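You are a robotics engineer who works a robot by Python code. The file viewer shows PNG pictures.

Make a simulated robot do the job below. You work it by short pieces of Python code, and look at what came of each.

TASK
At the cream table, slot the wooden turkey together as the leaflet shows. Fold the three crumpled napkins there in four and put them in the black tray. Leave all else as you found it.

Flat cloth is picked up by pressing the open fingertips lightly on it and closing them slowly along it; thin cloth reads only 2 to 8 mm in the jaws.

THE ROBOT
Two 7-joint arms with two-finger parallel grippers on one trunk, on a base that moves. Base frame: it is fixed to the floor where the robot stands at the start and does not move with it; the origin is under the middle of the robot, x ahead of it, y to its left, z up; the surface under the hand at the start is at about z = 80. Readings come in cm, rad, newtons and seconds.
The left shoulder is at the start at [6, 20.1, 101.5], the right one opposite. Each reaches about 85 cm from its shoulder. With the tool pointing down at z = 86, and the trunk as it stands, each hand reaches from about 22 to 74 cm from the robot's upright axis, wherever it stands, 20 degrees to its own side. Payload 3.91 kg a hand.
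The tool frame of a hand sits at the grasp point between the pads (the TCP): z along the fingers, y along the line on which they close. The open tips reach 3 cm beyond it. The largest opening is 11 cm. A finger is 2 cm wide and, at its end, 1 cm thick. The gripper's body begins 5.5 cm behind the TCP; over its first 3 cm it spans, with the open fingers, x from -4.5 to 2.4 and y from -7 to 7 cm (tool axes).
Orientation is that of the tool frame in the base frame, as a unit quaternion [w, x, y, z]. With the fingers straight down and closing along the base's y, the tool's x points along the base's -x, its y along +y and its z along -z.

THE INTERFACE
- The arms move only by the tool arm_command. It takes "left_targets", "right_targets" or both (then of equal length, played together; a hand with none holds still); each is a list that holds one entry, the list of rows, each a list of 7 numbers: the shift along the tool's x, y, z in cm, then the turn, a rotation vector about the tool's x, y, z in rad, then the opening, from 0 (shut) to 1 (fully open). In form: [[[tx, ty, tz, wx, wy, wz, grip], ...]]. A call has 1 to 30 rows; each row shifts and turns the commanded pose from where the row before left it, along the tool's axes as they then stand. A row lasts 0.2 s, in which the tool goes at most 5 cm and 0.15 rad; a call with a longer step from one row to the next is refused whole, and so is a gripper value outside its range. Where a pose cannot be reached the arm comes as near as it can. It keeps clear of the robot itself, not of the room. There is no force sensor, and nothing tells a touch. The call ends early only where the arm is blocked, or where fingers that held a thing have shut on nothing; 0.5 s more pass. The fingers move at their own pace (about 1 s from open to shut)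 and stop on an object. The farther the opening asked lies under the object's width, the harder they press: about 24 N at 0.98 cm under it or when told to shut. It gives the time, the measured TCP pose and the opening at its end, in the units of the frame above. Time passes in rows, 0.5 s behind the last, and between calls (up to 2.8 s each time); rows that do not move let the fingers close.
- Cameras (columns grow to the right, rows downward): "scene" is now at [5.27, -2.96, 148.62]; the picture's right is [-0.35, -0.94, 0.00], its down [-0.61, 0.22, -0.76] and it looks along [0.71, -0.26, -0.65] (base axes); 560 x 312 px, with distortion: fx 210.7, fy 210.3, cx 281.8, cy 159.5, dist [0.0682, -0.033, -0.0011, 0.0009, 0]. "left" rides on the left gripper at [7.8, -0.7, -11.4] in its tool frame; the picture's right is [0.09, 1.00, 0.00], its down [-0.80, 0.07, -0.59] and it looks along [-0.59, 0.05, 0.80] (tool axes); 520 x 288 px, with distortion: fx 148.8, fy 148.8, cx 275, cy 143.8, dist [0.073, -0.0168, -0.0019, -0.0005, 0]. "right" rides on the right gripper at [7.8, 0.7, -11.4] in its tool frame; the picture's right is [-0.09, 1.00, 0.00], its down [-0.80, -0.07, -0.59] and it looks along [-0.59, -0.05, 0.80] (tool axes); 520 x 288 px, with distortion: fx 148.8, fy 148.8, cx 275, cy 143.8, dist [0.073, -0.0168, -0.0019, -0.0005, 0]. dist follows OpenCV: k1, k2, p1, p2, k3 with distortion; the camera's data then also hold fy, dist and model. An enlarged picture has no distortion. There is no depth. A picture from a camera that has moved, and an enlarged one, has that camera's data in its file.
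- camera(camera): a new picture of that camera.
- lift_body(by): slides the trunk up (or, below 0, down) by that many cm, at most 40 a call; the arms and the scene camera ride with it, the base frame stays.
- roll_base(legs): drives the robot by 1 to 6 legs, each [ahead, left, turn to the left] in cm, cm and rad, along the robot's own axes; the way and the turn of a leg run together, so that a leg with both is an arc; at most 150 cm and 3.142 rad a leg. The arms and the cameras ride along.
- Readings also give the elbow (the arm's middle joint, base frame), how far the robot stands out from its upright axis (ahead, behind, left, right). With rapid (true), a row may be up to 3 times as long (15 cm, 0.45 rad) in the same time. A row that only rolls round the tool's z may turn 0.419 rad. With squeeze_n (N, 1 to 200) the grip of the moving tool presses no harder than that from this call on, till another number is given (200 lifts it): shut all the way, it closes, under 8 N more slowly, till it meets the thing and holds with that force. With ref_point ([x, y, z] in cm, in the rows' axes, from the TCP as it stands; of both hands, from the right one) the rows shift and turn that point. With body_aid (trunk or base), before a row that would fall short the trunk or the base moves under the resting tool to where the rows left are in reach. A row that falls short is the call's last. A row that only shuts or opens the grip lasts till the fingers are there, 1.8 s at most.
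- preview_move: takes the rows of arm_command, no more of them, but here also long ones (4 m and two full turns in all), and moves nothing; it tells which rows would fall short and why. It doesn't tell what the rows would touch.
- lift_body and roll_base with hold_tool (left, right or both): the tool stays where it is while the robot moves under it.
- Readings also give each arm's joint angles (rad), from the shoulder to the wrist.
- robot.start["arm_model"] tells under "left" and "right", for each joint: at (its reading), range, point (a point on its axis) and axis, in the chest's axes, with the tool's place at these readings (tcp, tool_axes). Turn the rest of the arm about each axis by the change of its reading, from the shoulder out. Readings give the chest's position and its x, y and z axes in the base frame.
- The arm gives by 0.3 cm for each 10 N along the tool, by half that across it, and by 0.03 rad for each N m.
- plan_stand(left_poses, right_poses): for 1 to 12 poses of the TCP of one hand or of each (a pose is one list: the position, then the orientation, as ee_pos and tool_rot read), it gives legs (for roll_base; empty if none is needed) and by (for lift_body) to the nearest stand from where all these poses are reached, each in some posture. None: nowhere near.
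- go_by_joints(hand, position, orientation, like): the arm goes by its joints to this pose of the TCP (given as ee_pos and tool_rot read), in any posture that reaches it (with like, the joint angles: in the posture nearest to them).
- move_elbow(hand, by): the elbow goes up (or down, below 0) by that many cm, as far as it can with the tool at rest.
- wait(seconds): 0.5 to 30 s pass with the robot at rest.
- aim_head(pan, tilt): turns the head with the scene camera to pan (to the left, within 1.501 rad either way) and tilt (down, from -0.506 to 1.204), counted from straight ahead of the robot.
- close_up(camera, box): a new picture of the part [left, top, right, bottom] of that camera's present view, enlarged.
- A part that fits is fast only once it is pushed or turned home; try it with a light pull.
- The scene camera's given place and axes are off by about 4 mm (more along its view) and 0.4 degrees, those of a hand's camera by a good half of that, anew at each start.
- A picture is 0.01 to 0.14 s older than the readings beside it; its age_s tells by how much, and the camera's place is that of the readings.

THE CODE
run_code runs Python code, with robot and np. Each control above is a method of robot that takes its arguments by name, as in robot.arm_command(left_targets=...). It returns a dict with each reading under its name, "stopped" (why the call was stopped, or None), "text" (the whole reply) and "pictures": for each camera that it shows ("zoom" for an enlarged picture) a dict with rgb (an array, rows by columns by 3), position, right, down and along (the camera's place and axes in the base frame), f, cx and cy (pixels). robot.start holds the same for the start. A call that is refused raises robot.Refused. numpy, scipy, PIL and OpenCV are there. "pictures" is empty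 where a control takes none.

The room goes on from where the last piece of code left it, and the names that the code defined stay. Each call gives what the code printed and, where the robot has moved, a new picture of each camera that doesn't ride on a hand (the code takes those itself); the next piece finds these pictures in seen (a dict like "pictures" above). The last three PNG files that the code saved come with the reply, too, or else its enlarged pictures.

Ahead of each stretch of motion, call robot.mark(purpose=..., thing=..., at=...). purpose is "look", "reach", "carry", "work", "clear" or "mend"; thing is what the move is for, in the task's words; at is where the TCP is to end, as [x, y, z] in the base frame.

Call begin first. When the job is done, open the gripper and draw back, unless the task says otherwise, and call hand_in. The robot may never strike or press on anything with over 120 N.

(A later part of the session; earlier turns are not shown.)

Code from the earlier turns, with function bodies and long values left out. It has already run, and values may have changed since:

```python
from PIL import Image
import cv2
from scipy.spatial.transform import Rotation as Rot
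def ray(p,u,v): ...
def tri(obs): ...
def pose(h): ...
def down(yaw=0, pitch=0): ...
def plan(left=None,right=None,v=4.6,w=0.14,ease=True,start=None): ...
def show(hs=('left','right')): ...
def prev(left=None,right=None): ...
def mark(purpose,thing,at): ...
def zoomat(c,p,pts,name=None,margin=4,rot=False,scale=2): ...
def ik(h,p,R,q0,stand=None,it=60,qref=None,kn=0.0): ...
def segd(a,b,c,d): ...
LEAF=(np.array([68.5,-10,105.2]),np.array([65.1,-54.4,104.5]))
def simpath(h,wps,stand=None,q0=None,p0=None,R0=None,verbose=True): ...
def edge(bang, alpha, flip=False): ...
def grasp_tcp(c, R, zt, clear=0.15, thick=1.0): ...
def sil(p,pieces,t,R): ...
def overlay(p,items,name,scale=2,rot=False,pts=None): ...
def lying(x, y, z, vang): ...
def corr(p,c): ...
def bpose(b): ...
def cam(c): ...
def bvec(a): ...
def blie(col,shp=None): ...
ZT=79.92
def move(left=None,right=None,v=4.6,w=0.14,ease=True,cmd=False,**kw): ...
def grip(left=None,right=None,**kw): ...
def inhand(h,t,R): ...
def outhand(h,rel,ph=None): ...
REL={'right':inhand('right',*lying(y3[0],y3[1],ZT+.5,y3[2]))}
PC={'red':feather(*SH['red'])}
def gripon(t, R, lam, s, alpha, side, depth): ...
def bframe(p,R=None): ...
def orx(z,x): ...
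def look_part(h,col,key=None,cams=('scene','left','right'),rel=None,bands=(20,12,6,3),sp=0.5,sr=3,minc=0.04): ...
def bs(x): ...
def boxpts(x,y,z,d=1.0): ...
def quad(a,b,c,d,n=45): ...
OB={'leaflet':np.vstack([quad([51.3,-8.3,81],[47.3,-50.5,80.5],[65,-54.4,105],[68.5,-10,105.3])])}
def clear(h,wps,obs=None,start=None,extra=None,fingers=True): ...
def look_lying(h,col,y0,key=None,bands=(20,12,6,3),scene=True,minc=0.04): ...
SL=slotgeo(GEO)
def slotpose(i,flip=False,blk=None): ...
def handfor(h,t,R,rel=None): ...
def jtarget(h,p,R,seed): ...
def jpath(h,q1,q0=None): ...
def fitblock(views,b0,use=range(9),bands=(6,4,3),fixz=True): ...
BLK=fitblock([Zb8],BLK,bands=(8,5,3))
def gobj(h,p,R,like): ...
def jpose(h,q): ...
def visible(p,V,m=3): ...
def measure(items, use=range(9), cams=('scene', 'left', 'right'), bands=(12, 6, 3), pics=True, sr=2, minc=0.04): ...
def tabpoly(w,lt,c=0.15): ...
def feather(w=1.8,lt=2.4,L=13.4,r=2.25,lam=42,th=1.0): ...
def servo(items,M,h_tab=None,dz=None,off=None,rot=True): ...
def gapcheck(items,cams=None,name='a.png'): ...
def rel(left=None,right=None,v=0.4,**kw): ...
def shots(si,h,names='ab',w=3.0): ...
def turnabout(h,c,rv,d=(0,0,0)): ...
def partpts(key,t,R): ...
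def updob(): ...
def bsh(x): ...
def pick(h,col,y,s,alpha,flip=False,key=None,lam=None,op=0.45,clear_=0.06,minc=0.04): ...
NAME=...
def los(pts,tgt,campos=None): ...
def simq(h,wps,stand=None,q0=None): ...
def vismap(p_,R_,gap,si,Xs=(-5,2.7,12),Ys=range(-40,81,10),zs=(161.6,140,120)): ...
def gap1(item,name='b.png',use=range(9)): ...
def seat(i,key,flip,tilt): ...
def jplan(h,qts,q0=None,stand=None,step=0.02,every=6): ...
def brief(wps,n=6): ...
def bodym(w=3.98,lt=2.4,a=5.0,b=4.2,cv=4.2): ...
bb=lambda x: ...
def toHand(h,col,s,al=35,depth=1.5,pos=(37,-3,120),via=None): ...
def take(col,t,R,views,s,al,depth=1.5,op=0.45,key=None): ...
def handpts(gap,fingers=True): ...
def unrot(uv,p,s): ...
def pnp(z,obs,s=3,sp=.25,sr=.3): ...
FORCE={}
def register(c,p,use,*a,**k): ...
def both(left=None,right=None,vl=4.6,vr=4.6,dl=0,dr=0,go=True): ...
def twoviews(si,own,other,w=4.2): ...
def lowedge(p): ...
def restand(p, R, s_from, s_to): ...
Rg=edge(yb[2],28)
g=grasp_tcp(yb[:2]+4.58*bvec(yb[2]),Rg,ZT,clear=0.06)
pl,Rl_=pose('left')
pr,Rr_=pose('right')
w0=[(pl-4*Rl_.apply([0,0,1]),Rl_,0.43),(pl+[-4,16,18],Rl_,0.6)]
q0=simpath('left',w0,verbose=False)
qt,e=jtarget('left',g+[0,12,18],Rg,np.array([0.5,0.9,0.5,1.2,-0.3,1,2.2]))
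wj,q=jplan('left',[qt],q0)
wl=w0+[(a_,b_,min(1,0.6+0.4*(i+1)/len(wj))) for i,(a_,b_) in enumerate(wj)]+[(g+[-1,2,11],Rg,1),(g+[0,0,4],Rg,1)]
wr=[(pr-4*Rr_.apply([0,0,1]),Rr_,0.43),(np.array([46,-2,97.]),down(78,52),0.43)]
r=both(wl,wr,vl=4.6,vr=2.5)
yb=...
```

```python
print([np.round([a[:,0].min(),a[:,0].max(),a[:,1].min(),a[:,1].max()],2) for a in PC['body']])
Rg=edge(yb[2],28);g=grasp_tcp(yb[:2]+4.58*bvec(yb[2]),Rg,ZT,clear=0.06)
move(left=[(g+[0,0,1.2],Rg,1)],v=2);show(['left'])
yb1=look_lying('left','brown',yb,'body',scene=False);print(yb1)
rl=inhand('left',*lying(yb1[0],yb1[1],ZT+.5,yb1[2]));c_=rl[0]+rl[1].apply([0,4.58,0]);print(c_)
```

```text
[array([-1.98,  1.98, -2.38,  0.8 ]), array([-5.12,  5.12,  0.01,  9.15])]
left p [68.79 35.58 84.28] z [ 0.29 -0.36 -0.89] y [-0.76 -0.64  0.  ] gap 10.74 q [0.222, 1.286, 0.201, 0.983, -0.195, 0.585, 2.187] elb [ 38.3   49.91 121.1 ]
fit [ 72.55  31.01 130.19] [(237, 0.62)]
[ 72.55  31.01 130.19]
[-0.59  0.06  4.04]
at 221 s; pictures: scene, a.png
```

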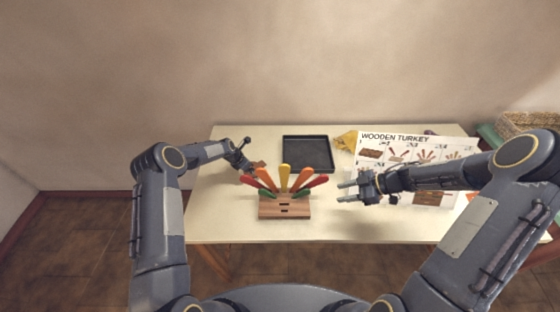

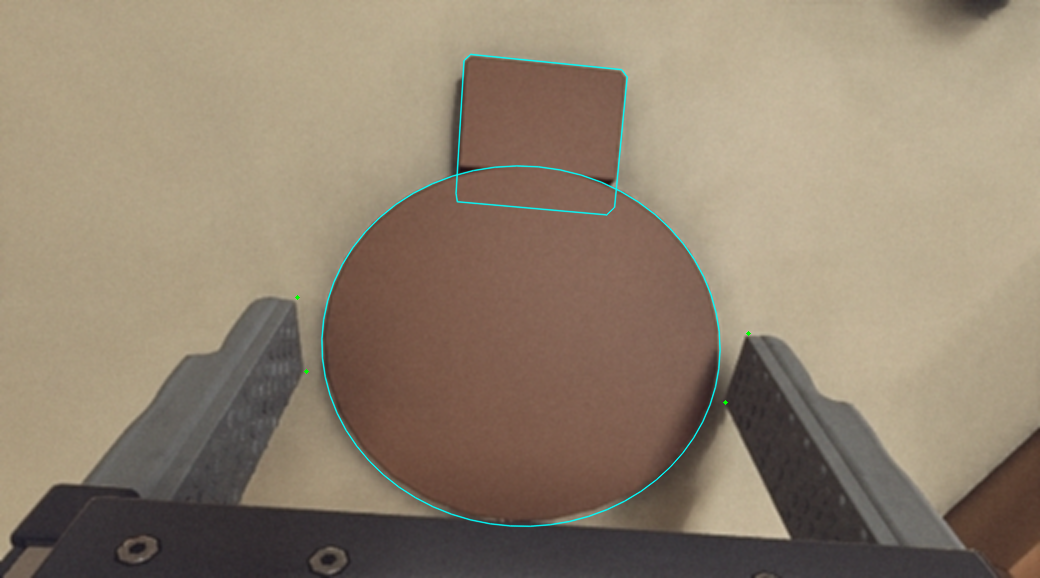

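```python
g=grasp_tcp(yb1[:2]+4.05*bvec(yb1[2]),Rg,ZT,clear=0.06)+0.03*Rg.apply([0,1,0])
move(left=[(g+[0,0,1.1],Rg,1),(g,Rg,1)],v=0.8);show(['left'])
yb2=look_lying('left','brown',yb1,'body',scene=False)
if np.linalg.norm(yb2[:2]-yb1[:2])<0.4 and pose('left')[0][2]-g[2]<0.15:
    grip(left=0);yb2=look_lying('left','brown',yb2,'body',scene=False)
    REL['left']=inhand('left',*lying(yb2[0],yb2[1],ZT+.5,yb2[2]))
HB=handfor('left',*slotpose(7));print(HB[0],HB[1].as_matrix())
```

```text
left p [68.99 35.05 83.11] z [ 0.3  -0.36 -0.88] y [-0.76 -0.64 -0.  ] gap 10.74 q [0.218, 1.319, 0.199, 0.96, -0.194, 0.567, 2.182] elb [ 38.58  49.48 120.1 ]
fit [ 72.55  31.01 130.24] [(202, 0.46)]
gaps 10.25 4.76
fit [ 72.55  31.01 130.26] [(197, 0.43)]
[46.24 19.76 88.47] [[-0.47  0.01  0.88]
 [ 0.01  1.   -0.01]
 [-0.88  0.   -0.47]]
at 223 s; pictures: scene, a.png
```

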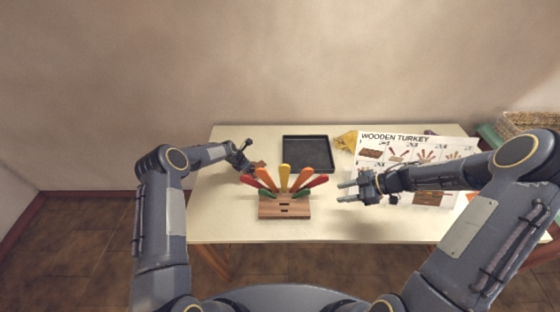

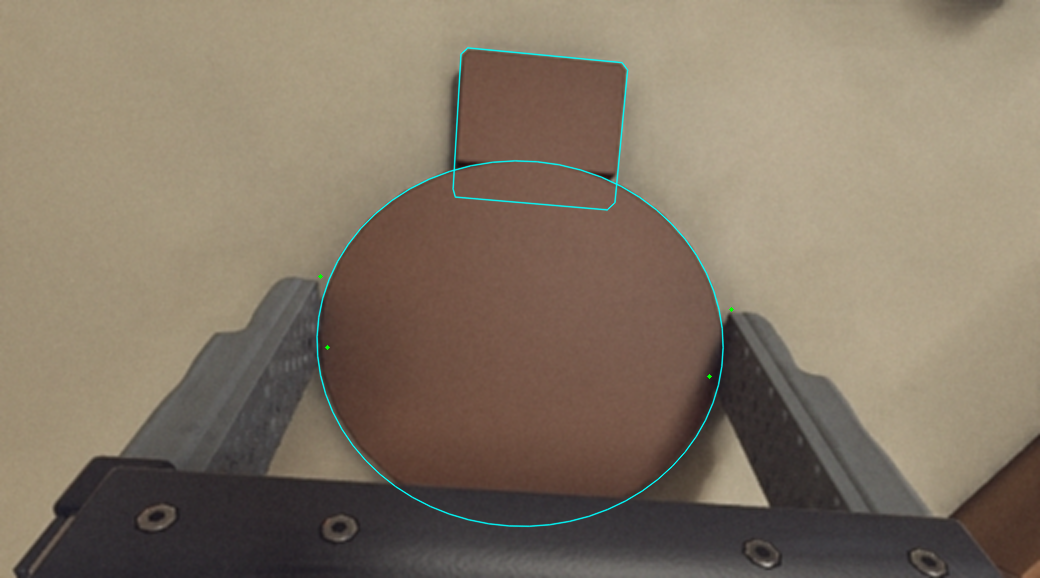

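```python
p,R=pose('left');ex=REL['left'][1].apply(partpts('body',np.zeros(3),Rot.identity()))+REL['left'][0]
for a,b in (([0,5,18],[-3,18,20]),([0,8,20],[-4,14,22]),([-2,6,24],[-2,6,24])):
    w0=[(p+[0,0,3],R,0),(p+a,R,0)];q0=simpath('left',w0,verbose=False)
    qt,e=jtarget('left',HB[0]+b,HB[1],np.array([0.4,0.7,0.4,2.3,0,-0.9,0.3]));wj,q=jplan('left',[qt],q0)
    wl=w0+[(a_,b_,0) for a_,b_ in wj]+[(HB[0]+[-1,0,10],HB[1],0),(HB[0]+[0,0,3.3],HB[1],0)]
    q=simpath('left',wl,verbose=False);print(qt,q,len(plan(left=wl)['left']));brief(wj,4)
    clear('left',wl[:-1],obs={'t':OB['turkey']},extra=ex)
    simpath('left',[(HB[0],HB[1],0)],q0=q)
prev(left=wl+[(HB[0],HB[1],0)]);
```

```text
[ 0.09  0.31  0.29  2.55  0.48 -0.88 -0.63] [-0.72  1.24 -0.14  2.09  0.74 -1.15 -0.15] 34
   [ 69.  39. 102.] [ 0.3 -0.4 -0.9] [ 0.5 -0.7  0.5]
   [ 63.  29. 106.] [ 0.6 -0.5 -0.7] [-0.4 -0.9  0.3]
   [ 53.  25. 110.] [ 0.7 -0.6 -0.4] [-0.7 -0.6 -0.3]
   [ 49.  30. 111.] [ 0.9 -0.4 -0.4] [-0.5 -0.4 -0.8]
   [ 43.  37. 107.] [ 0.9 -0.  -0.5] [-0.5 -0.  -0.9]
{'t': (np.float64(2.8), array([ 56.4,  24.9, 109.1]), array([5.2, 1.9, 6.4]))}
left [46.2 19.8 88.5] err 0.00 q [-0.7   1.35 -0.14  2.04  0.71 -1.19 -0.1 ] elb [ 31.  23. 129.] wr [28. 20. 98.] leaf 40.8 margin 0.62
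[-0.02  0.31  0.43  2.53  0.78 -0.94 -0.75] [-0.69  1.24 -0.11  2.09  0.74 -1.17 -0.17] 35
   [ 69.  41. 104.] [ 0.3 -0.4 -0.9] [ 0.5 -0.7  0.5]
   [ 64.  27. 111.] [ 0.5 -0.6 -0.6] [-0.4 -0.8  0.4]
   [ 53.  19. 115.] [ 0.7 -0.7 -0.3] [-0.7 -0.6 -0.2]
   [ 49.  23. 116.] [ 0.8 -0.5 -0.3] [-0.5 -0.5 -0.7]
   [ 44.  32. 111.] [ 0.9 -0.1 -0.4] [-0.4 -0.1 -0.9]
   [ 42.  33. 109.] [ 0.9 -0.  -0.5] [-0.5  0.  -0.9]
{'t': (np.float64(4.2), array([69. , 35.1, 84.1]), array([ -2.6,   5.4, -12. ]))}
left [46.2 19.8 88.5] err 0.00 q [-0.67  1.34 -0.12  2.04  0.7  -1.21 -0.13] elb [ 32.  23. 129.] wr [28. 20. 98.] leaf 40.8 margin 0.62
[-0.18  0.48  0.56  2.34  1.06 -1.09 -0.91] [-0.75  1.24 -0.17  2.09  0.75 -1.13 -0.12] 37
   [ 67.  39. 108.] [ 0.3 -0.4 -0.9] [ 0.5 -0.7  0.5]
   [ 62.  19. 116.] [ 0.6 -0.7 -0.4] [-0.5 -0.7  0.4]
   [ 53.  12. 122.] [ 0.7 -0.7 -0.1] [-0.7 -0.7 -0.2]
   [ 50.  18. 119.] [ 0.9 -0.4 -0.2] [-0.4 -0.6 -0.7]
   [ 43.  24. 108.] [ 0.8 -0.1 -0.5] [-0.5  0.  -0.8]
   [ 43.  24. 108.] [ 0.8 -0.1 -0.5] [-0.5  0.  -0.8]
{'t': (np.float64(4.2), array([69. , 35.1, 84.1]), array([ -2.6,   5.4, -12. ]))}
left [46.2 19.8 88.5] err 0.00 q [-0.73  1.35 -0.17  2.04  0.72 -1.17 -0.07] elb [ 31.  22. 129.] wr [28. 20. 98.] leaf 40.8 margin 0.62
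Traceback (most recent call last):
  File "code137", line 9, in <module>
    prev(left=wl+[(HB[0],HB[1],0)]);
    ~~~~^^^^^^^^^^^^^^^^^^^^^^^^^^^
  File "code6", line 99, in prev
    r=robot.preview_move(**{h+'_targets':[rows] for h,rows in out.items()});print(n,'rows:',r['text']);return r
Refused: the rows must be a list of 1 to 30 entries
at 223 s; pictures: none, as the robot has not moved
```

```python
def trypath(h,wps,ex=None,obs=None,stand=None):
    q=simpath(h,wps,verbose=False,stand=stand);_,e,er,pts=ik(h,wps[-1][0],wps[-1][1],q,stand,it=3);print('q',q,'elb',pts[3].round(0),'rows',len(plan(**{h:wps})[h]))
    return q
for mid in ([(np.array([62,50,101.]),down(90,10)),(np.array([52,46,101.]),down(30,45))],
            [(np.array([62,52,101.]),down(65,0)),(np.array([52,48,101.]),down(0,35))],
            [(np.array([62,52,101.]),down(60,0)*Rot.identity()),(np.array([50,50,101.]),down(10,55))],
            [(np.array([60,52,100.]),down(20,0)),(np.array([50,48,100.]),down(0,62))],
            [(np.array([60,52,100.]),Rot.from_euler('z',40,degrees=True)*R),(np.array([50,48,100.]),down(0,62))]):
    wl=[(p+[0,0,3],R,0),(p+[0,4,13],R,0)]+[(a,b,0) for a,b in mid]+[(HB[0]+[-2,8,11],HB[1],0),(HB[0]+[-1,0,7],HB[1],0),(HB[0]+[0,0,3.3],HB[1],0)]
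    trypath('left',wl);clear('left',wl[2:-1],obs={'t':OB['turkey']},extra=ex,start=wl[1][:2])
```

```text
q [-0.6   1.23 -0.02  2.09 -2.42  1.23  2.89] elb [ 33.  27. 131.] rows 27
{'t': (np.float64(2.2), array([ 49.2,  39.4, 100.4]), array([ 1.9, -3.8,  4.7]))}
q [-0.12  1.33  0.44  2.09 -2.6   1.53  2.48] elb [ 39.  39. 124.] rows 30
{'t': (np.float64(3.5), array([ 49.5,  41.4, 100.5]), array([ 1.3, -4.4,  4.4]))}
q [-0.19  1.3   0.37  2.09 -2.56  1.49  2.55] elb [ 38.  37. 125.] rows 31
{'t': (np.float64(4.0), array([44.7, 24.1, 97.7]), array([5.2, 1.9, 6.4]))}
q [ 0.21  1.56  0.76  2.09 -2.83  1.72  2.08] elb [ 40.  47. 113.] rows 34
{'t': (np.float64(3.6), array([47.7, 40. , 99.8]), array([ 4.6, -2. ,  6.1]))}
q [-1.67  1.94 -1.04  2.09  0.   -0.44  1.63] elb [  3.   7. 114.] rows 39
{'t': (np.float64(3.6), array([47.7, 40. , 99.8]), array([ 4.6, -2. ,  6.1]))}
at 223 s; pictures: none, as the robot has not moved
```

```python
mid=[(np.array([62,52,101.]),down(65,0)),(np.array([51,47,101.]),down(5,38))]
wl=[(p+[0,0,3],R,0),(p+[0,4,13],R,0)]+[(a,b,0) for a,b in mid]+[(HB[0]+[-2.5,8,11],HB[1],0),(HB[0]+[-1,0,7],HB[1],0),(HB[0]+[0,0,3.3],HB[1],0)]
trypath('left',wl);clear('left',wl[2:],obs={'t':OB['turkey'],'b':OB['block']},extra=ex,start=wl[1][:2])
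out=plan(left=wl,v=4.9,w=0.148);print(len(out['left']))
r=robot.preview_move(left_targets=[out['left'][:30]]);print(r['text'])
if 'every row' in r['text'] and len(out['left'])<=30:
    mark('carry',NAME['body'],HB[0]);move(left=wl,v=4.9,w=0.148);show()
    FORCE.clear();IT=[('left','brown','body',7,False)]
    for c,n in(('left','b.png'),('right','c.png')):
        pc_=cam(c);z=zoomat(c,pc_,[[44,16,83],[52,23,88],[44,23,83],[52,16,88]],margin=4);t_,R_=outhand('left',REL['left'])
        overlay(z,[sil(z,PC['body'],t_,R_),sil(z,SL,*bpose(BLK))],n,rot=True)
```

```text
q [-0.2   1.3   0.36  2.09 -2.56  1.49  2.56] elb [ 38.  37. 126.] rows 30
{'t': (np.float64(2.5), array([46.2, 19.8, 91.8]), array([5.2, 1.9, 6.4])), 'b': (np.float64(0.9), array([46.2, 19.8, 91.8]), array([ 5.4, -0.1,  6.5]))}
28
every row is in reach
left p [46.19 19.78 91.76] z [ 0.88 -0.01 -0.47] y [0.02 1.   0.  ] gap 10.25 q [-0.15, 1.311, 0.417, 2.101, -2.583, 1.524, 2.508] elb [ 38.75  38.31 124.5 ]
right p [45.95 -2.02 97.03] z [ 0.16  0.77 -0.62] y [-0.98  0.21  0.01] gap 4.76 q [0.447, 0.698, -0.005, 1.775, -2.41, -0.92, 0.756] elb [ 25.05 -17.81 135.7 ]
at 229 s; pictures: scene, b.png, c.png
```

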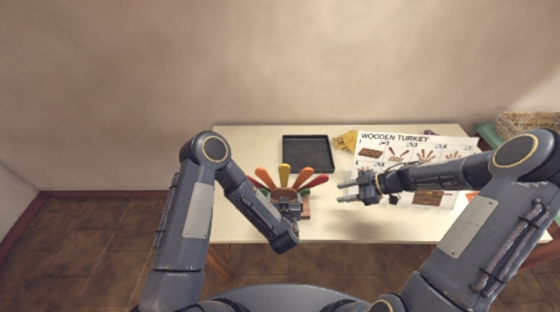

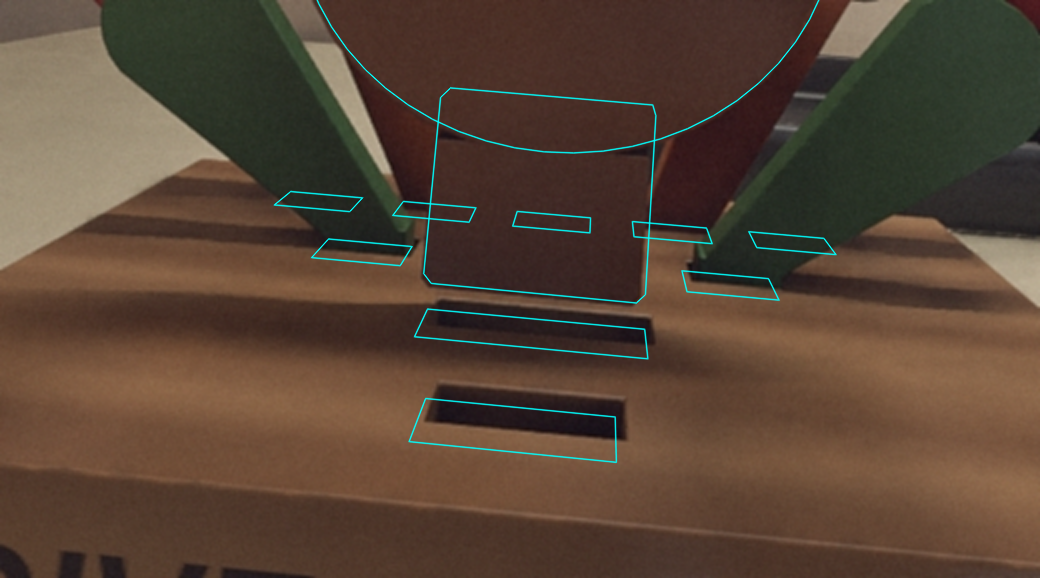

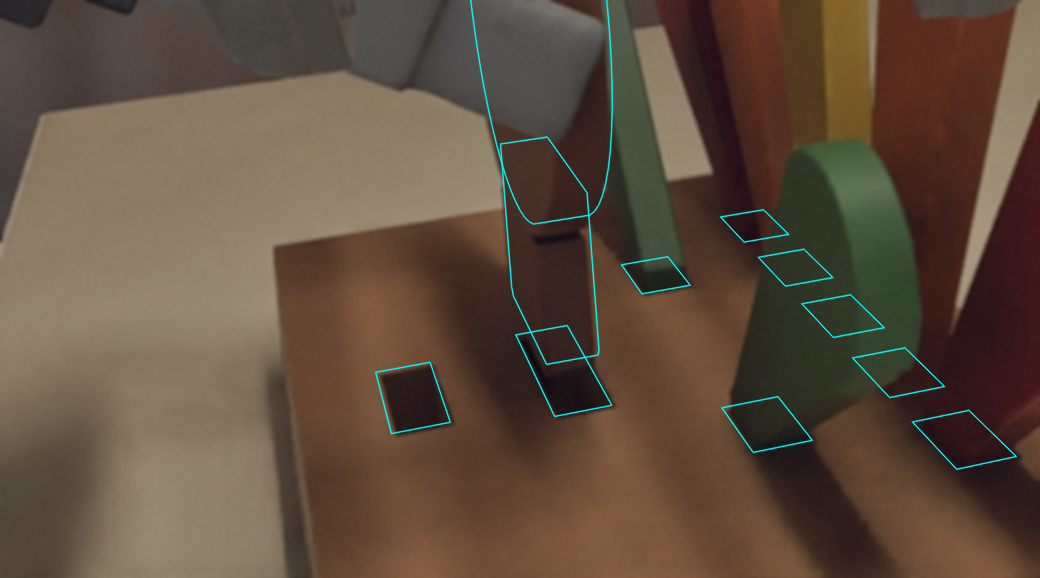

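```python
def enh(z,name,rot=True,scale=2,lo=1,hi=99):
    a=z['rgb'].astype(float);a=cv2.GaussianBlur(a,(0,0),0.6);l,h=np.percentile(a,[lo,hi]);a=np.clip((a-l)/(h-l),0,1)**0.8*255
    im=Image.fromarray(a.astype(np.uint8));im=im.resize((im.width*scale,im.height*scale),Image.LANCZOS)
    if rot: im=im.rotate(180)
    im.save(name)
ts=slotpose(7)[0]
pc_=cam('left');zl=zoomat('left',pc_,[ts+[-3.8,2.5,0],ts+[-3.8,-2.5,0],ts+[0,2.5,1.5],ts+[0,-2.5,1.5]],margin=2);enh(zl,'a.png')
pc_=cam('right');zr=zoomat('right',pc_,[ts+[-3.8,2.5,0],ts+[-3.8,-2.5,0],ts+[1,2.5,1.5],ts+[1,-2.5,1.5]],margin=2);enh(zr,'b.png')
print(SL[7],SL[8])
```

```text
[[-6.55 -2.06  0.  ]
 [-5.45 -2.06  0.  ]
 [-5.45  2.06  0.  ]
 [-6.55  2.06  0.  ]] [[-9.55 -1.46  0.  ]
 [-8.45 -1.46  0.  ]
 [-8.45  1.46  0.  ]
 [-9.55  1.46  0.  ]]
at 229 s; pictures: a.png, b.png
```

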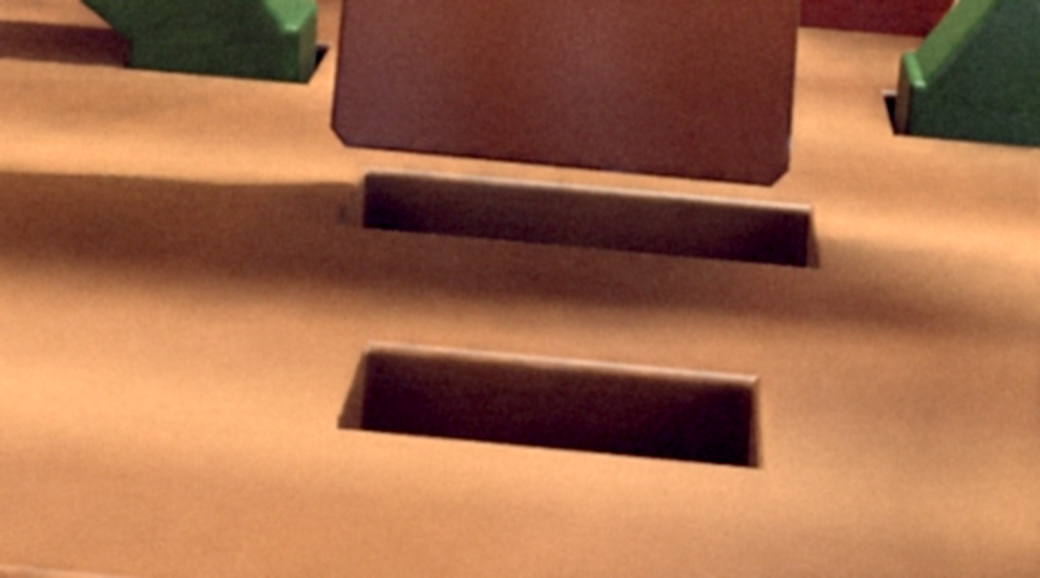

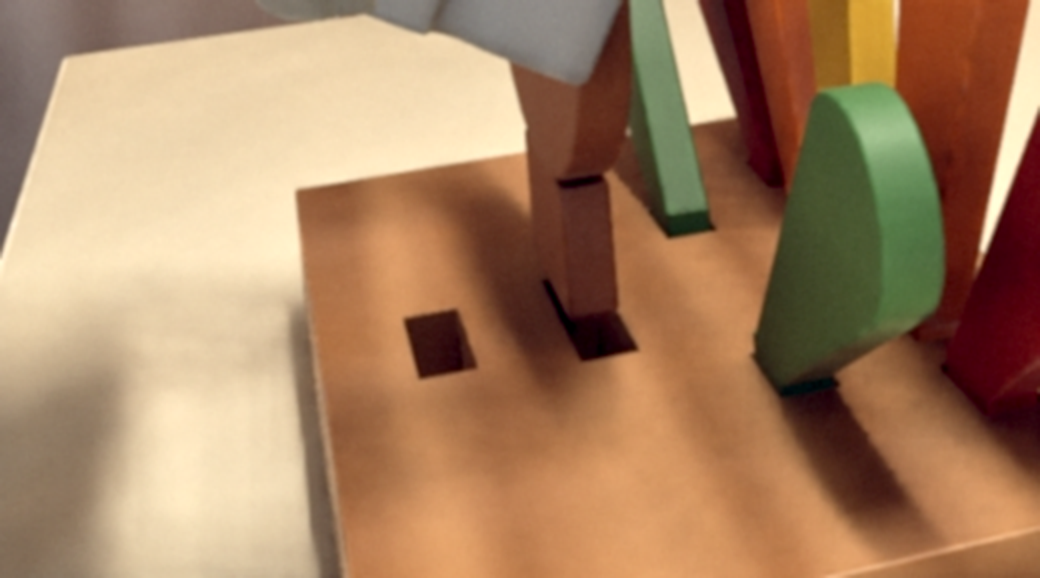

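```python
xl=pnp(zl,[(7,2,(365,171)),(7,1,(811,204)),(7,0,(820,268)),(8,2,(366,344)),(8,1,(759,375)),(8,0,(761,468)),(8,3,(338,428)),(5,0,(309,83)),(5,1,(329,45)),(6,2,(880,90)),(6,3,(895,134))],s=2)
xr=pnp(zr,[(8,3,(403,318)),(8,2,(457,309)),(8,1,(477,368)),(8,0,(420,379)),(7,3,(542,280)),(7,0,(581,360)),(7,1,(638,350)),(5,0,(668,237)),(5,1,(715,229)),(6,0,(783,395)),(6,1,(838,385))],s=2)
cl_,cr_=corr(zl,xl),corr(zr,xr);RB=bpose(BLK)[1]
X,e=tri([(cl_,*unrot((788,169),zl,2)),(cr_,*unrot((569,317),zr,2))]);print(RB.inv().apply(X-ts),e)
def onplane(c,uv,X0,n):
    r=ray(c,*uv);o=np.array(c['position']);return o+r*((X0-o)@n)/(r@n)
n=RB.apply([1,0,0])
for uv in ((332,126),(345,145),(771,185),(788,169)): print(RB.inv().apply(onplane(cl_,unrot(uv,zl,2),X,n)-ts))
n2=RB.apply([0,1,0])
for uv in ((569,317),(618,308),(559,186),(607,178)): print(RB.inv().apply(onplane(cr_,unrot(uv,zr,2),X,n2)-ts))
```

```text
pnp [ 0.21 -0.1  -0.32 -0.12 -0.34  0.2 ] 0.7478404376062184
pnp [ 0.1   0.08 -0.1   0.01 -0.15  0.24] 0.38266481114598666
[-0.67 -1.75  0.76] [np.float64(1.2086986764571679), np.float64(0.507445930285311)]
[-0.67  2.19  0.82]
[-0.67  2.07  0.67]
[-0.67 -1.61  0.64]
[-0.67 -1.74  0.78]
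[-0.68 -1.75  0.75]
[ 0.28 -1.75  0.74]
[-0.65 -1.75  3.26]
[ 0.28 -1.75  3.26]
at 229 s; pictures: none, as the robot has not moved
```

```python
mark('work',NAME['body'],HB[0])
rel(left=[0.19,-0.22,-0.48],v=0.3)
def views2(si,own,other,w=2.5):
    ts=slotpose(si)[0];out=[]
    for c,n in((own,'a.png'),(other,'b.png')):
        pc_=cam(c);z=zoomat(c,pc_,[ts+[-.8,w,0],ts+[-.8,-w,0],ts+[.6,w,1.5],ts+[.6,-w,1.5]],margin=2);enh(z,n);out.append(z)
    return out
zl,zr=views2(7,'left','right')
```

```text
left moved [ 0.2  -0.22 -0.5 ] turn [0.03 0.06 0.17] gap 10.25
at 230 s; pictures: scene, a.png, b.png
```

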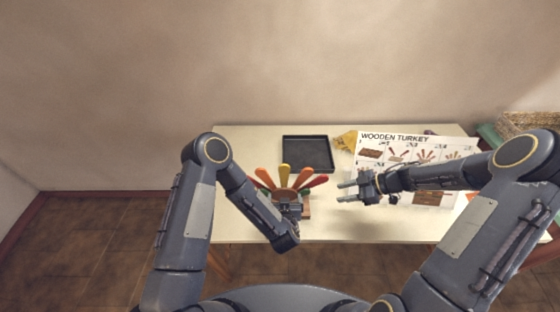

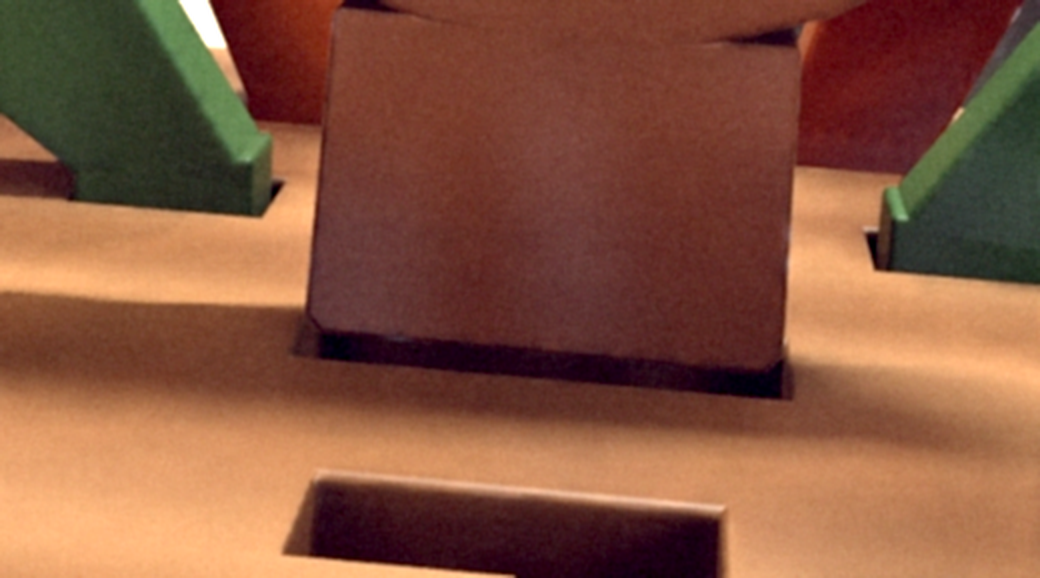

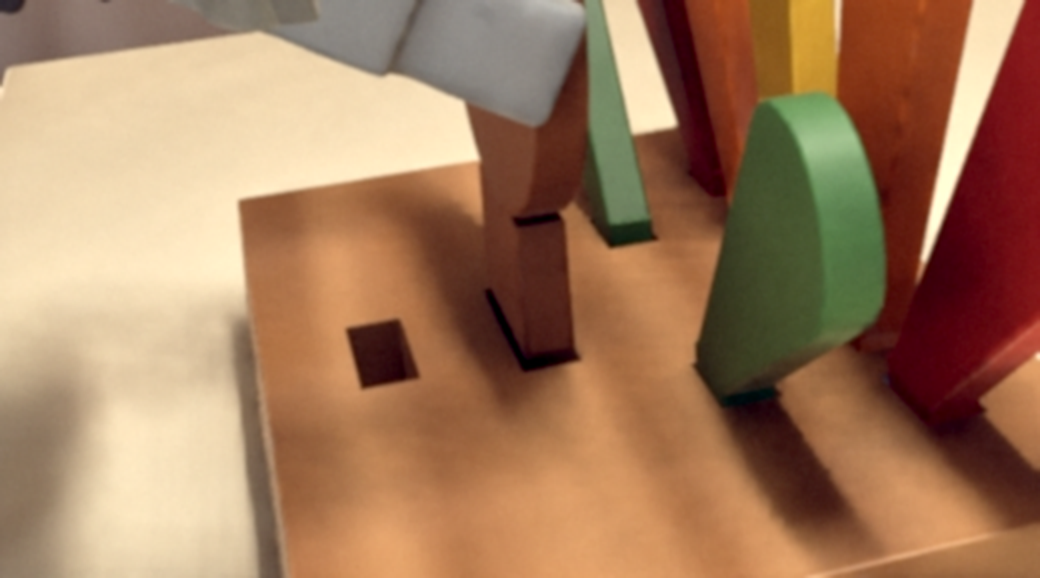

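```python
rel(left=[0.0,0.02,-0.7],v=0.25)
zl,zr=views2(7,'left','right')
```

```text
left moved [-0.02 -0.02 -0.73] turn [0. 0. 0.] gap 10.25
at 231 s; pictures: scene, a.png, b.png
```

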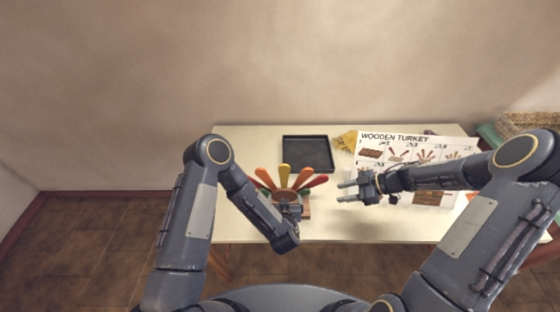

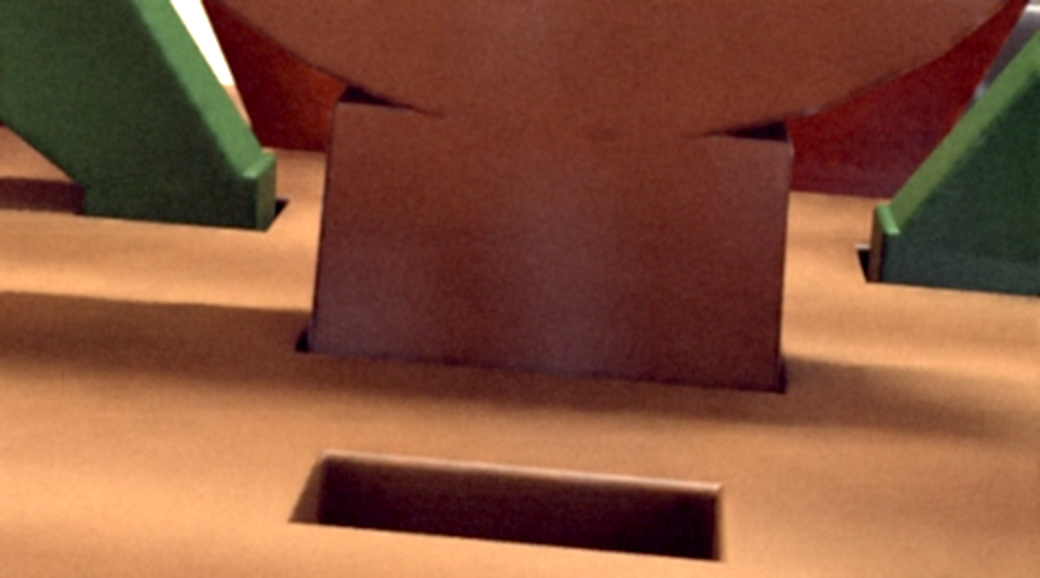

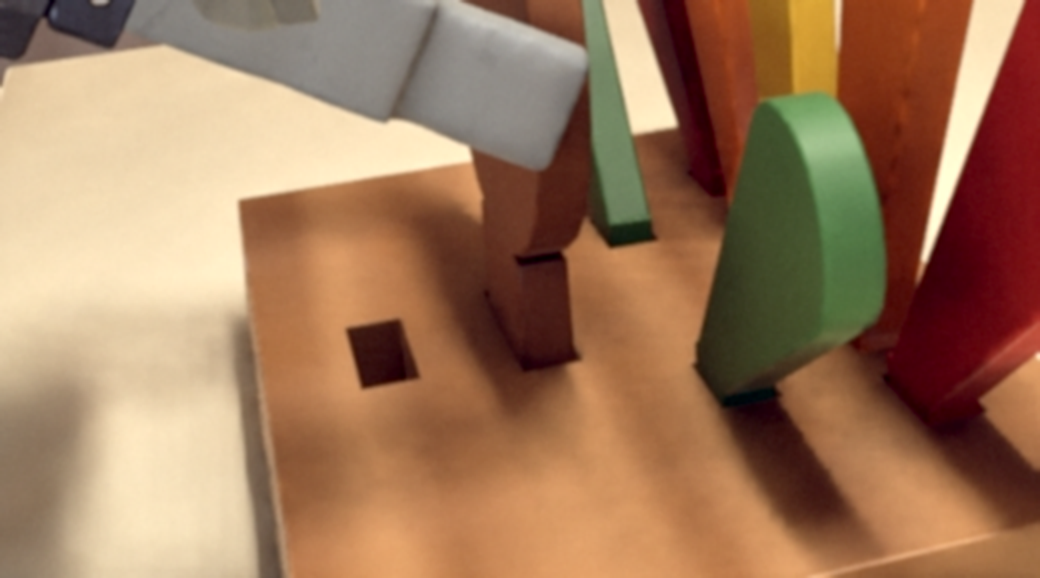

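```python
rel(left=[[0.02,0.05,-0.3],[0,0,-1.62]],v=0.4);show(['left'])
zl,zr=views2(7,'left','right')
```

```text
left off by [ 0.04 -0.04  0.32]
left moved [ 0.06  0.01 -1.6 ] turn [-0.27 -0.47 -0.08] gap 10.25
left p [46.42 19.55 88.93] z [ 0.88 -0.01 -0.47] y [ 0.01  1.   -0.  ] gap 10.25 q [-0.147, 1.396, 0.372, 2.046, -2.642, 1.536, 2.541] elb [ 39.35  37.37 121.8 ]
at 233 s; pictures: scene, a.png, b.png
```

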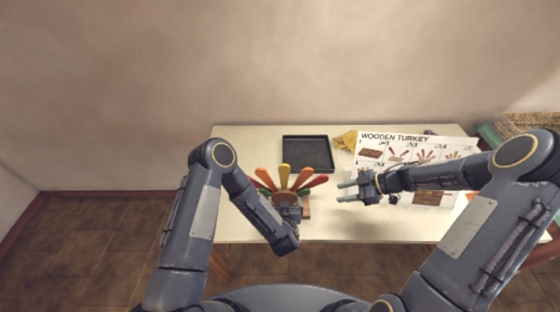

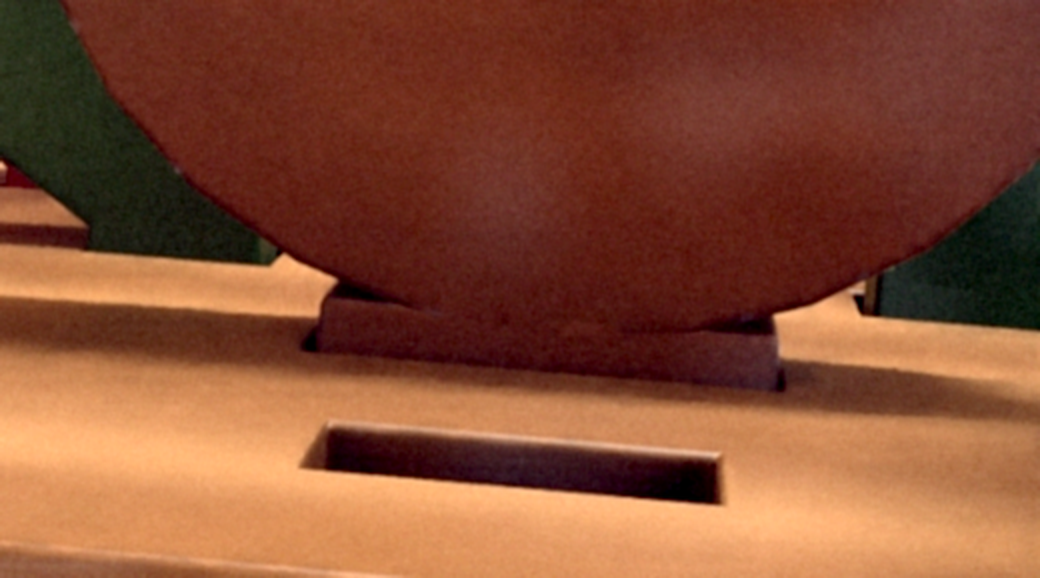

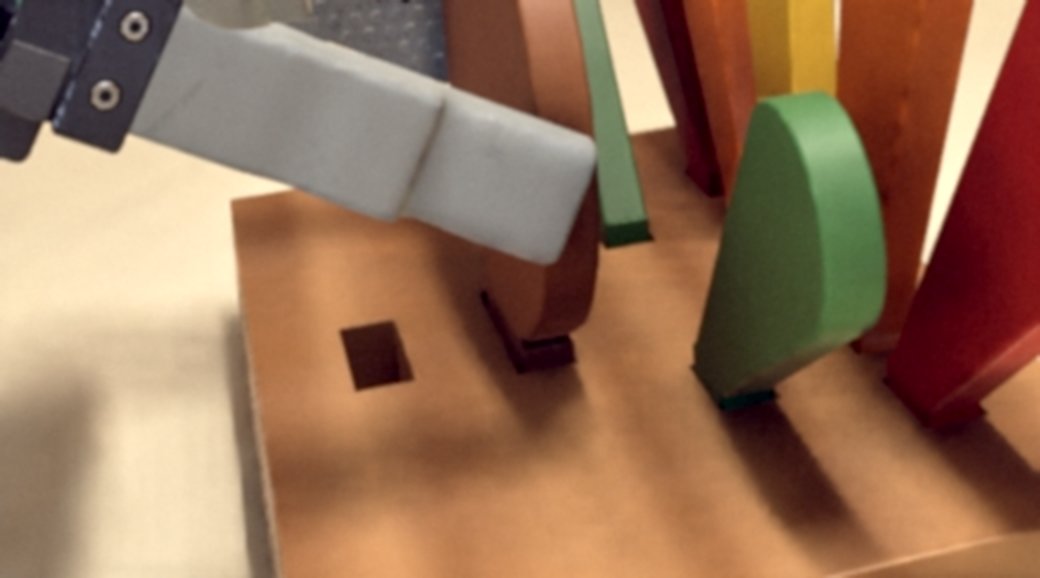

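```python
seat(7,'body',False,0)
pl,Rl_=pose('left');mark('clear',NAME['body'],pl+[-4,0,4])
move(left=[(pl+[0,0,-0.08],Rl_,0)]);grip(left=1)
print(LEAF,OB['leaflet'].min(0),OB['leaflet'].max(0))
for al in (28,38):
  Rg=edge(-90,al);g=grasp_tcp(np.array([77,-43.]),Rg,ZT)
  for st in ((16,-42,0),(20,-42,0),(18,-40,20),(16,-40,45),(18,-30,0),(14,-42,10)):
    S_=st+(114.5,)
    for seed in ([0.3,1.0,0.3,1.3,0,1,1.5],[0.8,1.1,0.8,1.3,-0.5,1,1.5]):
        q,e,er,pts=ik('right',g,Rg,seed,S_,it=100,qref=np.array(seed),kn=0.05)
        print(al,st,q,round(e+er,2),'elb',pts[3].round(0),'leaf %.1f %.1f'%(segd(pts[3],pts[5],*LEAF),segd(pts[5],g,*LEAF)))
```

```text
gaps 10.99 4.76
(array([ 68.5, -10. , 105.2]), array([ 65.1, -54.4, 104.5])) [ 47.3 -54.4  80.5] [ 68.5  -8.3 105.3]
28 (16, -42, 0) [ 0.04  1.37  0.2   1.   -0.08  0.77  1.63] 0.0 elb [ 55. -66. 120.] leaf 6.6 12.3
28 (16, -42, 0) [ 0.22  1.45  0.6   1.   -0.63  0.85  1.9 ] 0.0 elb [ 55. -70. 116.] leaf 7.0 12.3
28 (20, -42, 0) [ 0.05  1.29  0.19  1.23 -0.07  0.63  1.63] 0.0 elb [ 59. -67. 123.] leaf 7.9 12.3
28 (20, -42, 0) [ 0.24  1.36  0.55  1.23 -0.63  0.71  1.97] 0.0 elb [ 58. -72. 118.] leaf 8.2 12.3
28 (18, -40, 20) [0.49 1.05 0.19 1.47 0.   0.53 1.49] 0.0 elb [ 61. -66. 126.] leaf 8.8 12.3
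28 (18, -40, 20) [ 0.7   1.12  0.53  1.47 -0.55  0.59  1.88] 0.0 elb [ 61. -71. 122.] leaf 8.8 12.3
28 (16, -40, 45) [1.11 0.85 0.28 1.63 0.15 0.5  1.23] 0.0 elb [ 63. -62. 128.] leaf 9.2 12.3
28 (16, -40, 45) [ 1.33  0.93  0.62  1.63 -0.41  0.52  1.66] 0.0 elb [ 61. -68. 125.] leaf 8.9 12.3
28 (18, -30, 0) [ 0.27  1.24  0.22  1.15 -0.1   0.79  1.45] 0.0 elb [ 55. -62. 122.] leaf 6.3 12.3
28 (18, -30, 0) [ 0.47  1.33  0.62  1.15 -0.63  0.87  1.73] 0.0 elb [ 53. -67. 117.] leaf 6.0 12.3
28 (14, -42, 10) [ 0.22  1.27  0.18  1.1  -0.05  0.73  1.59] 0.0 elb [ 56. -65. 122.] leaf 7.0 12.3
28 (14, -42, 10) [ 0.41  1.34  0.58  1.1  -0.6   0.8   1.89] 0.0 elb [ 56. -70. 117.] leaf 7.3 12.3
38 (16, -42, 0) [ 0.17  1.4   0.32  0.99 -0.    0.79  1.47] 0.0 elb [ 55. -69. 118.] leaf 8.4 13.4
38 (16, -42, 0) [ 0.33  1.49  0.7   0.99 -0.54  0.84  1.73] 0.0 elb [ 54. -73. 113.] leaf 9.4 13.4
38 (20, -42, 0) [ 0.2   1.32  0.32  1.22 -0.01  0.65  1.46] 0.0 elb [ 58. -71. 120.] leaf 9.6 13.4
38 (20, -42, 0) [ 0.38  1.42  0.66  1.22 -0.55  0.71  1.79] 0.0 elb [ 57. -76. 115.] leaf 10.4 13.4
38 (18, -40, 20) [0.67 1.1  0.35 1.44 0.06 0.57 1.31] 0.0 elb [ 61. -70. 123.] leaf 10.0 13.4
38 (18, -40, 20) [ 0.86  1.2   0.68  1.44 -0.48  0.62  1.69] 0.0 elb [ 59. -75. 118.] leaf 10.5 13.4
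38 (16, -40, 45) [1.29 0.92 0.43 1.58 0.23 0.59 1.05] 0.0 elb [ 62. -67. 125.] leaf 9.8 13.4
38 (16, -40, 45) [ 1.51  1.05  0.79  1.58 -0.36  0.6   1.49] 0.0 elb [ 59. -72. 120.] leaf 10.0 13.4
38 (18, -30, 0) [ 0.39  1.29  0.33  1.09 -0.02  0.86  1.3 ] 0.0 elb [ 54. -65. 119.] leaf 7.1 13.4
38 (18, -30, 0) [ 0.57  1.39  0.72  1.09 -0.53  0.92  1.57] 0.0 elb [ 52. -69. 114.] leaf 7.9 13.4
38 (14, -42, 10) [0.36 1.3  0.32 1.08 0.03 0.75 1.43] 0.0 elb [ 56. -69. 119.] leaf 8.6 13.4
38 (14, -42, 10) [ 0.54  1.4   0.7   1.08 -0.51  0.8   1.72] 0.0 elb [ 55. -73. 114.] leaf 9.5 13.4
at 234 s; pictures: scene
```

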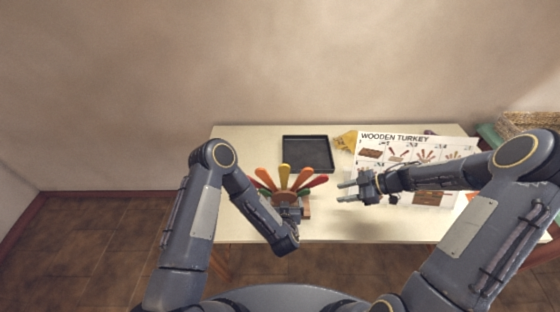

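```python
SH_=(16,-39,20,114.5)
Rg=edge(-90,33);g=grasp_tcp(np.array([77,-43.]),Rg,ZT)
tr=restand(g+[-3,-1,33],Rg,SH_,None);print(tr[0])
pr,Rr_=pose('right');w0=[(pr+[-2,-1,14],Rr_,0.5)];q0=simpath('right',w0)
qt,e=jtarget('right',tr[0],tr[1],np.array([0.6,0.6,0.4,1.5,0,1,1.3]));print(qt,e)
wj,q=jplan('right',[qt],q0);brief(wj);print(q)
wr=w0+[(a,b,0.6) for a,b in wj]+[(tr[0],tr[1],0.6)];qr=trypath('right',wr);clear('right',wr)
simpath('right',[(g+[0,0,15],Rg,0),(g,Rg,0)],stand=SH_,q0=qr)
pl,Rl_=pose('left')
wl=[(pl+[-2.6,0,1.4],Rl_,1),(pl+[-4,4,12],Rl_,1),(np.array([45,43,113.]),down(-70,50),0.5)]
simpath('left',wl);clear('left',wl)
```

```text
[ 51.82  -6.41 116.25]
right [ 43.9  -3.  111. ] err 0.00 q [ 0.36  0.35 -0.04  1.79 -2.5  -1.15  1.04] elb [ 17. -15. 143.] wr [ 41. -19. 124.] leaf 24.4 margin 0.36
[0.48 0.42 0.39 1.43 0.07 1.16 1.73] 1.507288760336424e-14
   [ 47.  -3. 112.] [ 0.3  0.8 -0.6] [-0.2 -0.6 -0.8]
   [ 57.  -7. 117.] [ 0.7  0.5 -0.4] [-0.3 -0.2 -0.9]
   [ 63. -14. 119.] [ 0.9  0.2 -0.4] [-0.4  0.2 -0.9]
   [ 63. -20. 118.] [ 0.9 -0.1 -0.5] [-0.3  0.7 -0.6]
   [ 60. -20. 115.] [ 0.7 -0.2 -0.7] [-0.   1.  -0.2]
   [ 55. -14. 113.] [ 0.4  0.1 -0.9] [0.2 1.  0.2]
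   [ 52.  -7. 116.] [ 0.2  0.5 -0.8] [0.3 0.8 0.5]
   [ 52.  -7. 116.] [ 0.2  0.5 -0.8] [0.3 0.8 0.5]
[0.53 0.43 0.46 1.43 0.02 1.15 1.75]
q [0.53 0.43 0.46 1.43 0.03 1.16 1.75] elb [ 18. -17. 141.] rows 32
{'leaflet': (np.float64(9.1), array([ 61.6, -21.2, 116.8]), array([ 1. , -4.3,  3. ])), 'turkey': (np.float64(5.9), array([45.8, -2.1, 98. ]), array([-1. , -3.4,  3. ])), 'block': (np.float64(15.1), array([45.8, -2.1, 98. ]), array([1. , 3.4, 3. ])), 'tray': (np.float64(22.5), array([45.8, -2.1, 98. ]), array([ 1. , -3.4,  3. ])), 'wall': (np.float64(37.5), array([ 63.2, -19.4, 118.8]), array([-1. ,  4.3,  3. ]))}
right [ 77.  -44.6  98.1] err 0.00 q [ 0.58  0.78  0.4   1.47 -0.04  0.82  1.61] elb [ 54. -68. 133.] wr [ 77. -56. 115.] leaf 10.0 margin 0.95
right [ 77.  -44.6  83.1] err 0.00 q [ 0.64  1.11  0.35  1.37 -0.1   0.62  1.48] elb [ 59. -68. 123.] wr [ 77. -56. 100.] leaf 8.7 margin 0.95
left [43.8 19.6 89.9] err 0.00 q [-0.17  1.4   0.4   2.11 -2.61  1.6   2.56] elb [ 39.  37. 122.] wr [ 26.  20. 100.] leaf 41.4 margin 0.25
left [ 42.4  23.6 100.5] err 0.00 q [-0.11  1.03  0.56  2.36 -2.43  1.54  2.47] elb [ 35.  43. 132.] wr [ 24.  24. 110.] leaf 41.5 margin 0.29
left [ 45.  43. 113.] err 0.46 q [ 1.1   0.37  0.91  1.85 -2.83 -0.91  1.46] elb [ 12.  61. 141.] wr [ 40.  58. 126.] leaf 44.2 margin 0.03
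{'leaflet': (np.float64(22.3), array([45.6, 19.6, 89. ]), array([ 1. , -6.5,  3. ])), 'turkey': (np.float64(0.2), array([45.6, 19.6, 89. ]), array([-0.5,  5.5,  3. ])), 'block': (np.float64(3.7), array([45.6, 19.6, 89. ]), array([1. , 6.5, 3. ])), 'tray': (np.float64(20.6), array([45.6, 19.6, 89. ]), array([-1. , -5.5,  3. ])), 'wall': (np.float64(55.5), array([ 44.7,  40.7, 111.5]), array([-1. ,  4.1,  3. ]))}
at 234 s; pictures: none, as the robot has not moved
```

```python
Rv=orx([0.3,-0.9,-0.35],[0,0,1]);pv=np.array([41,38,95.])
for seed in ([0.4,0.7,0.4,2.0,0,1,1.5],[0.4,0.7,0.4,2.0,-1.5,1,2.5],[0.4,0.7,0.4,2.0,1.5,1,0]):
    print(jtarget('left',pv,Rv,np.array(seed)),jtarget('left',pv+[0,0,18],Rv,np.array(seed)))
w0=[(pl+[-2.6,0,1.4],Rl_,1),(pl+[-4,6,12],Rl_,1)];q0=simpath('left',w0)
qt,e=jtarget('left',pv+[0,0,18],Rv,np.array([0.4,0.7,0.4,2.0,0,1,1.5]))
wj,q=jplan('left',[qt],q0);brief(wj);print(q)
wl=w0+[(a,b,0.6) for a,b in wj]+[(pv+[0,0,18],Rv,0.6)];ql=trypath('left',wl);clear('left',wl[1:],start=wl[0][:2])
simpath('left',[(pv,Rv,0)],q0=ql)
```

```text
(array([1.29, 1.08, 0.87, 2.01, 0.21, 0.55, 0.98]), np.float64(3.6404482152219934e-14)) (array([0.85, 0.3 , 0.47, 2.08, 0.93, 1.03, 0.84]), np.float64(3.097183980245201e-14))
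(array([ 1.53,  1.54,  1.32,  2.01, -0.85,  0.74,  1.88]), np.float64(2.9724135207732e-14)) (array([ 1.46,  1.31,  1.79,  2.08, -0.73,  0.87,  2.32]), np.float64(4.451537480371452e-14))
(array([ 0.59,  0.81, -0.01,  2.01,  1.15,  1.  ,  0.23]), np.float64(2.6822400070865448e-14)) (array([0.53, 0.27, 0.1 , 2.08, 1.01, 1.11, 0.77]), np.float64(2.2748467065386707e-14))
left [43.8 19.6 89.9] err 0.00 q [-0.17  1.4   0.4   2.11 -2.61  1.6   2.56] elb [ 39.  37. 122.] wr [ 26.  20. 100.] leaf 41.4 margin 0.25
left [ 42.4  25.6 100.5] err 0.00 q [-0.07  0.99  0.53  2.4  -2.47  1.51  2.49] elb [ 35.  45. 133.] wr [ 24.  26. 110.] leaf 42.0 margin 0.25
   [ 43.  28. 100.] [ 0.9  0.1 -0.5] [-0.5  0.  -0.9]
   [39. 40. 97.] [ 0.5  0.5 -0.7] [-0.8 -0.1 -0.6]
   [31. 45. 96.] [-0.   0.6 -0.8] [-0.9 -0.4 -0.2]
   [24. 44. 97.] [-0.5  0.3 -0.8] [-0.7 -0.7  0.2]
   [ 21.  39. 101.] [-0.7 -0.2 -0.7] [-0.3 -0.8  0.6]
   [ 27.  34. 107.] [-0.5 -0.8 -0.5] [ 0.1 -0.6  0.8]
   [ 38.  35. 109.] [ 0.1 -0.9 -0.4] [ 0.3 -0.3  0.9]
   [ 38.  35. 109.] [ 0.1 -0.9 -0.4] [ 0.3 -0.3  0.9]
[1.19 0.63 1.01 2.08 0.41 0.86 1.33]
q [1.36 0.53 1.16 2.08 0.58 0.8  1.14] elb [ 10.  66. 136.] rows 34
{'leaflet': (np.float64(23.7), array([43.7, 20.1, 90.8]), array([ 1. , -6.5,  3. ])), 'turkey': (np.float64(1.8), array([43.7, 20.1, 90.8]), array([-1. , -5.5,  3. ])), 'block': (np.float64(5.5), array([43.7, 20.1, 90.8]), array([1., 6., 3.])), 'tray': (np.float64(22.8), array([43.7, 20.1, 90.8]), array([-1. , -5.5,  3. ])), 'wall': (np.float64(58.3), array([43.7, 20.1, 90.8]), array([-1. ,  6.5,  3. ]))}
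left [41. 38. 95.] err 0.00 q [1.24 1.04 0.81 2.01 0.34 0.57 0.87] elb [ 16.  72. 121.] wr [ 35.  56. 102.] leaf 55.3 margin 0.56
at 234 s; pictures: none, as the robot has not moved
```

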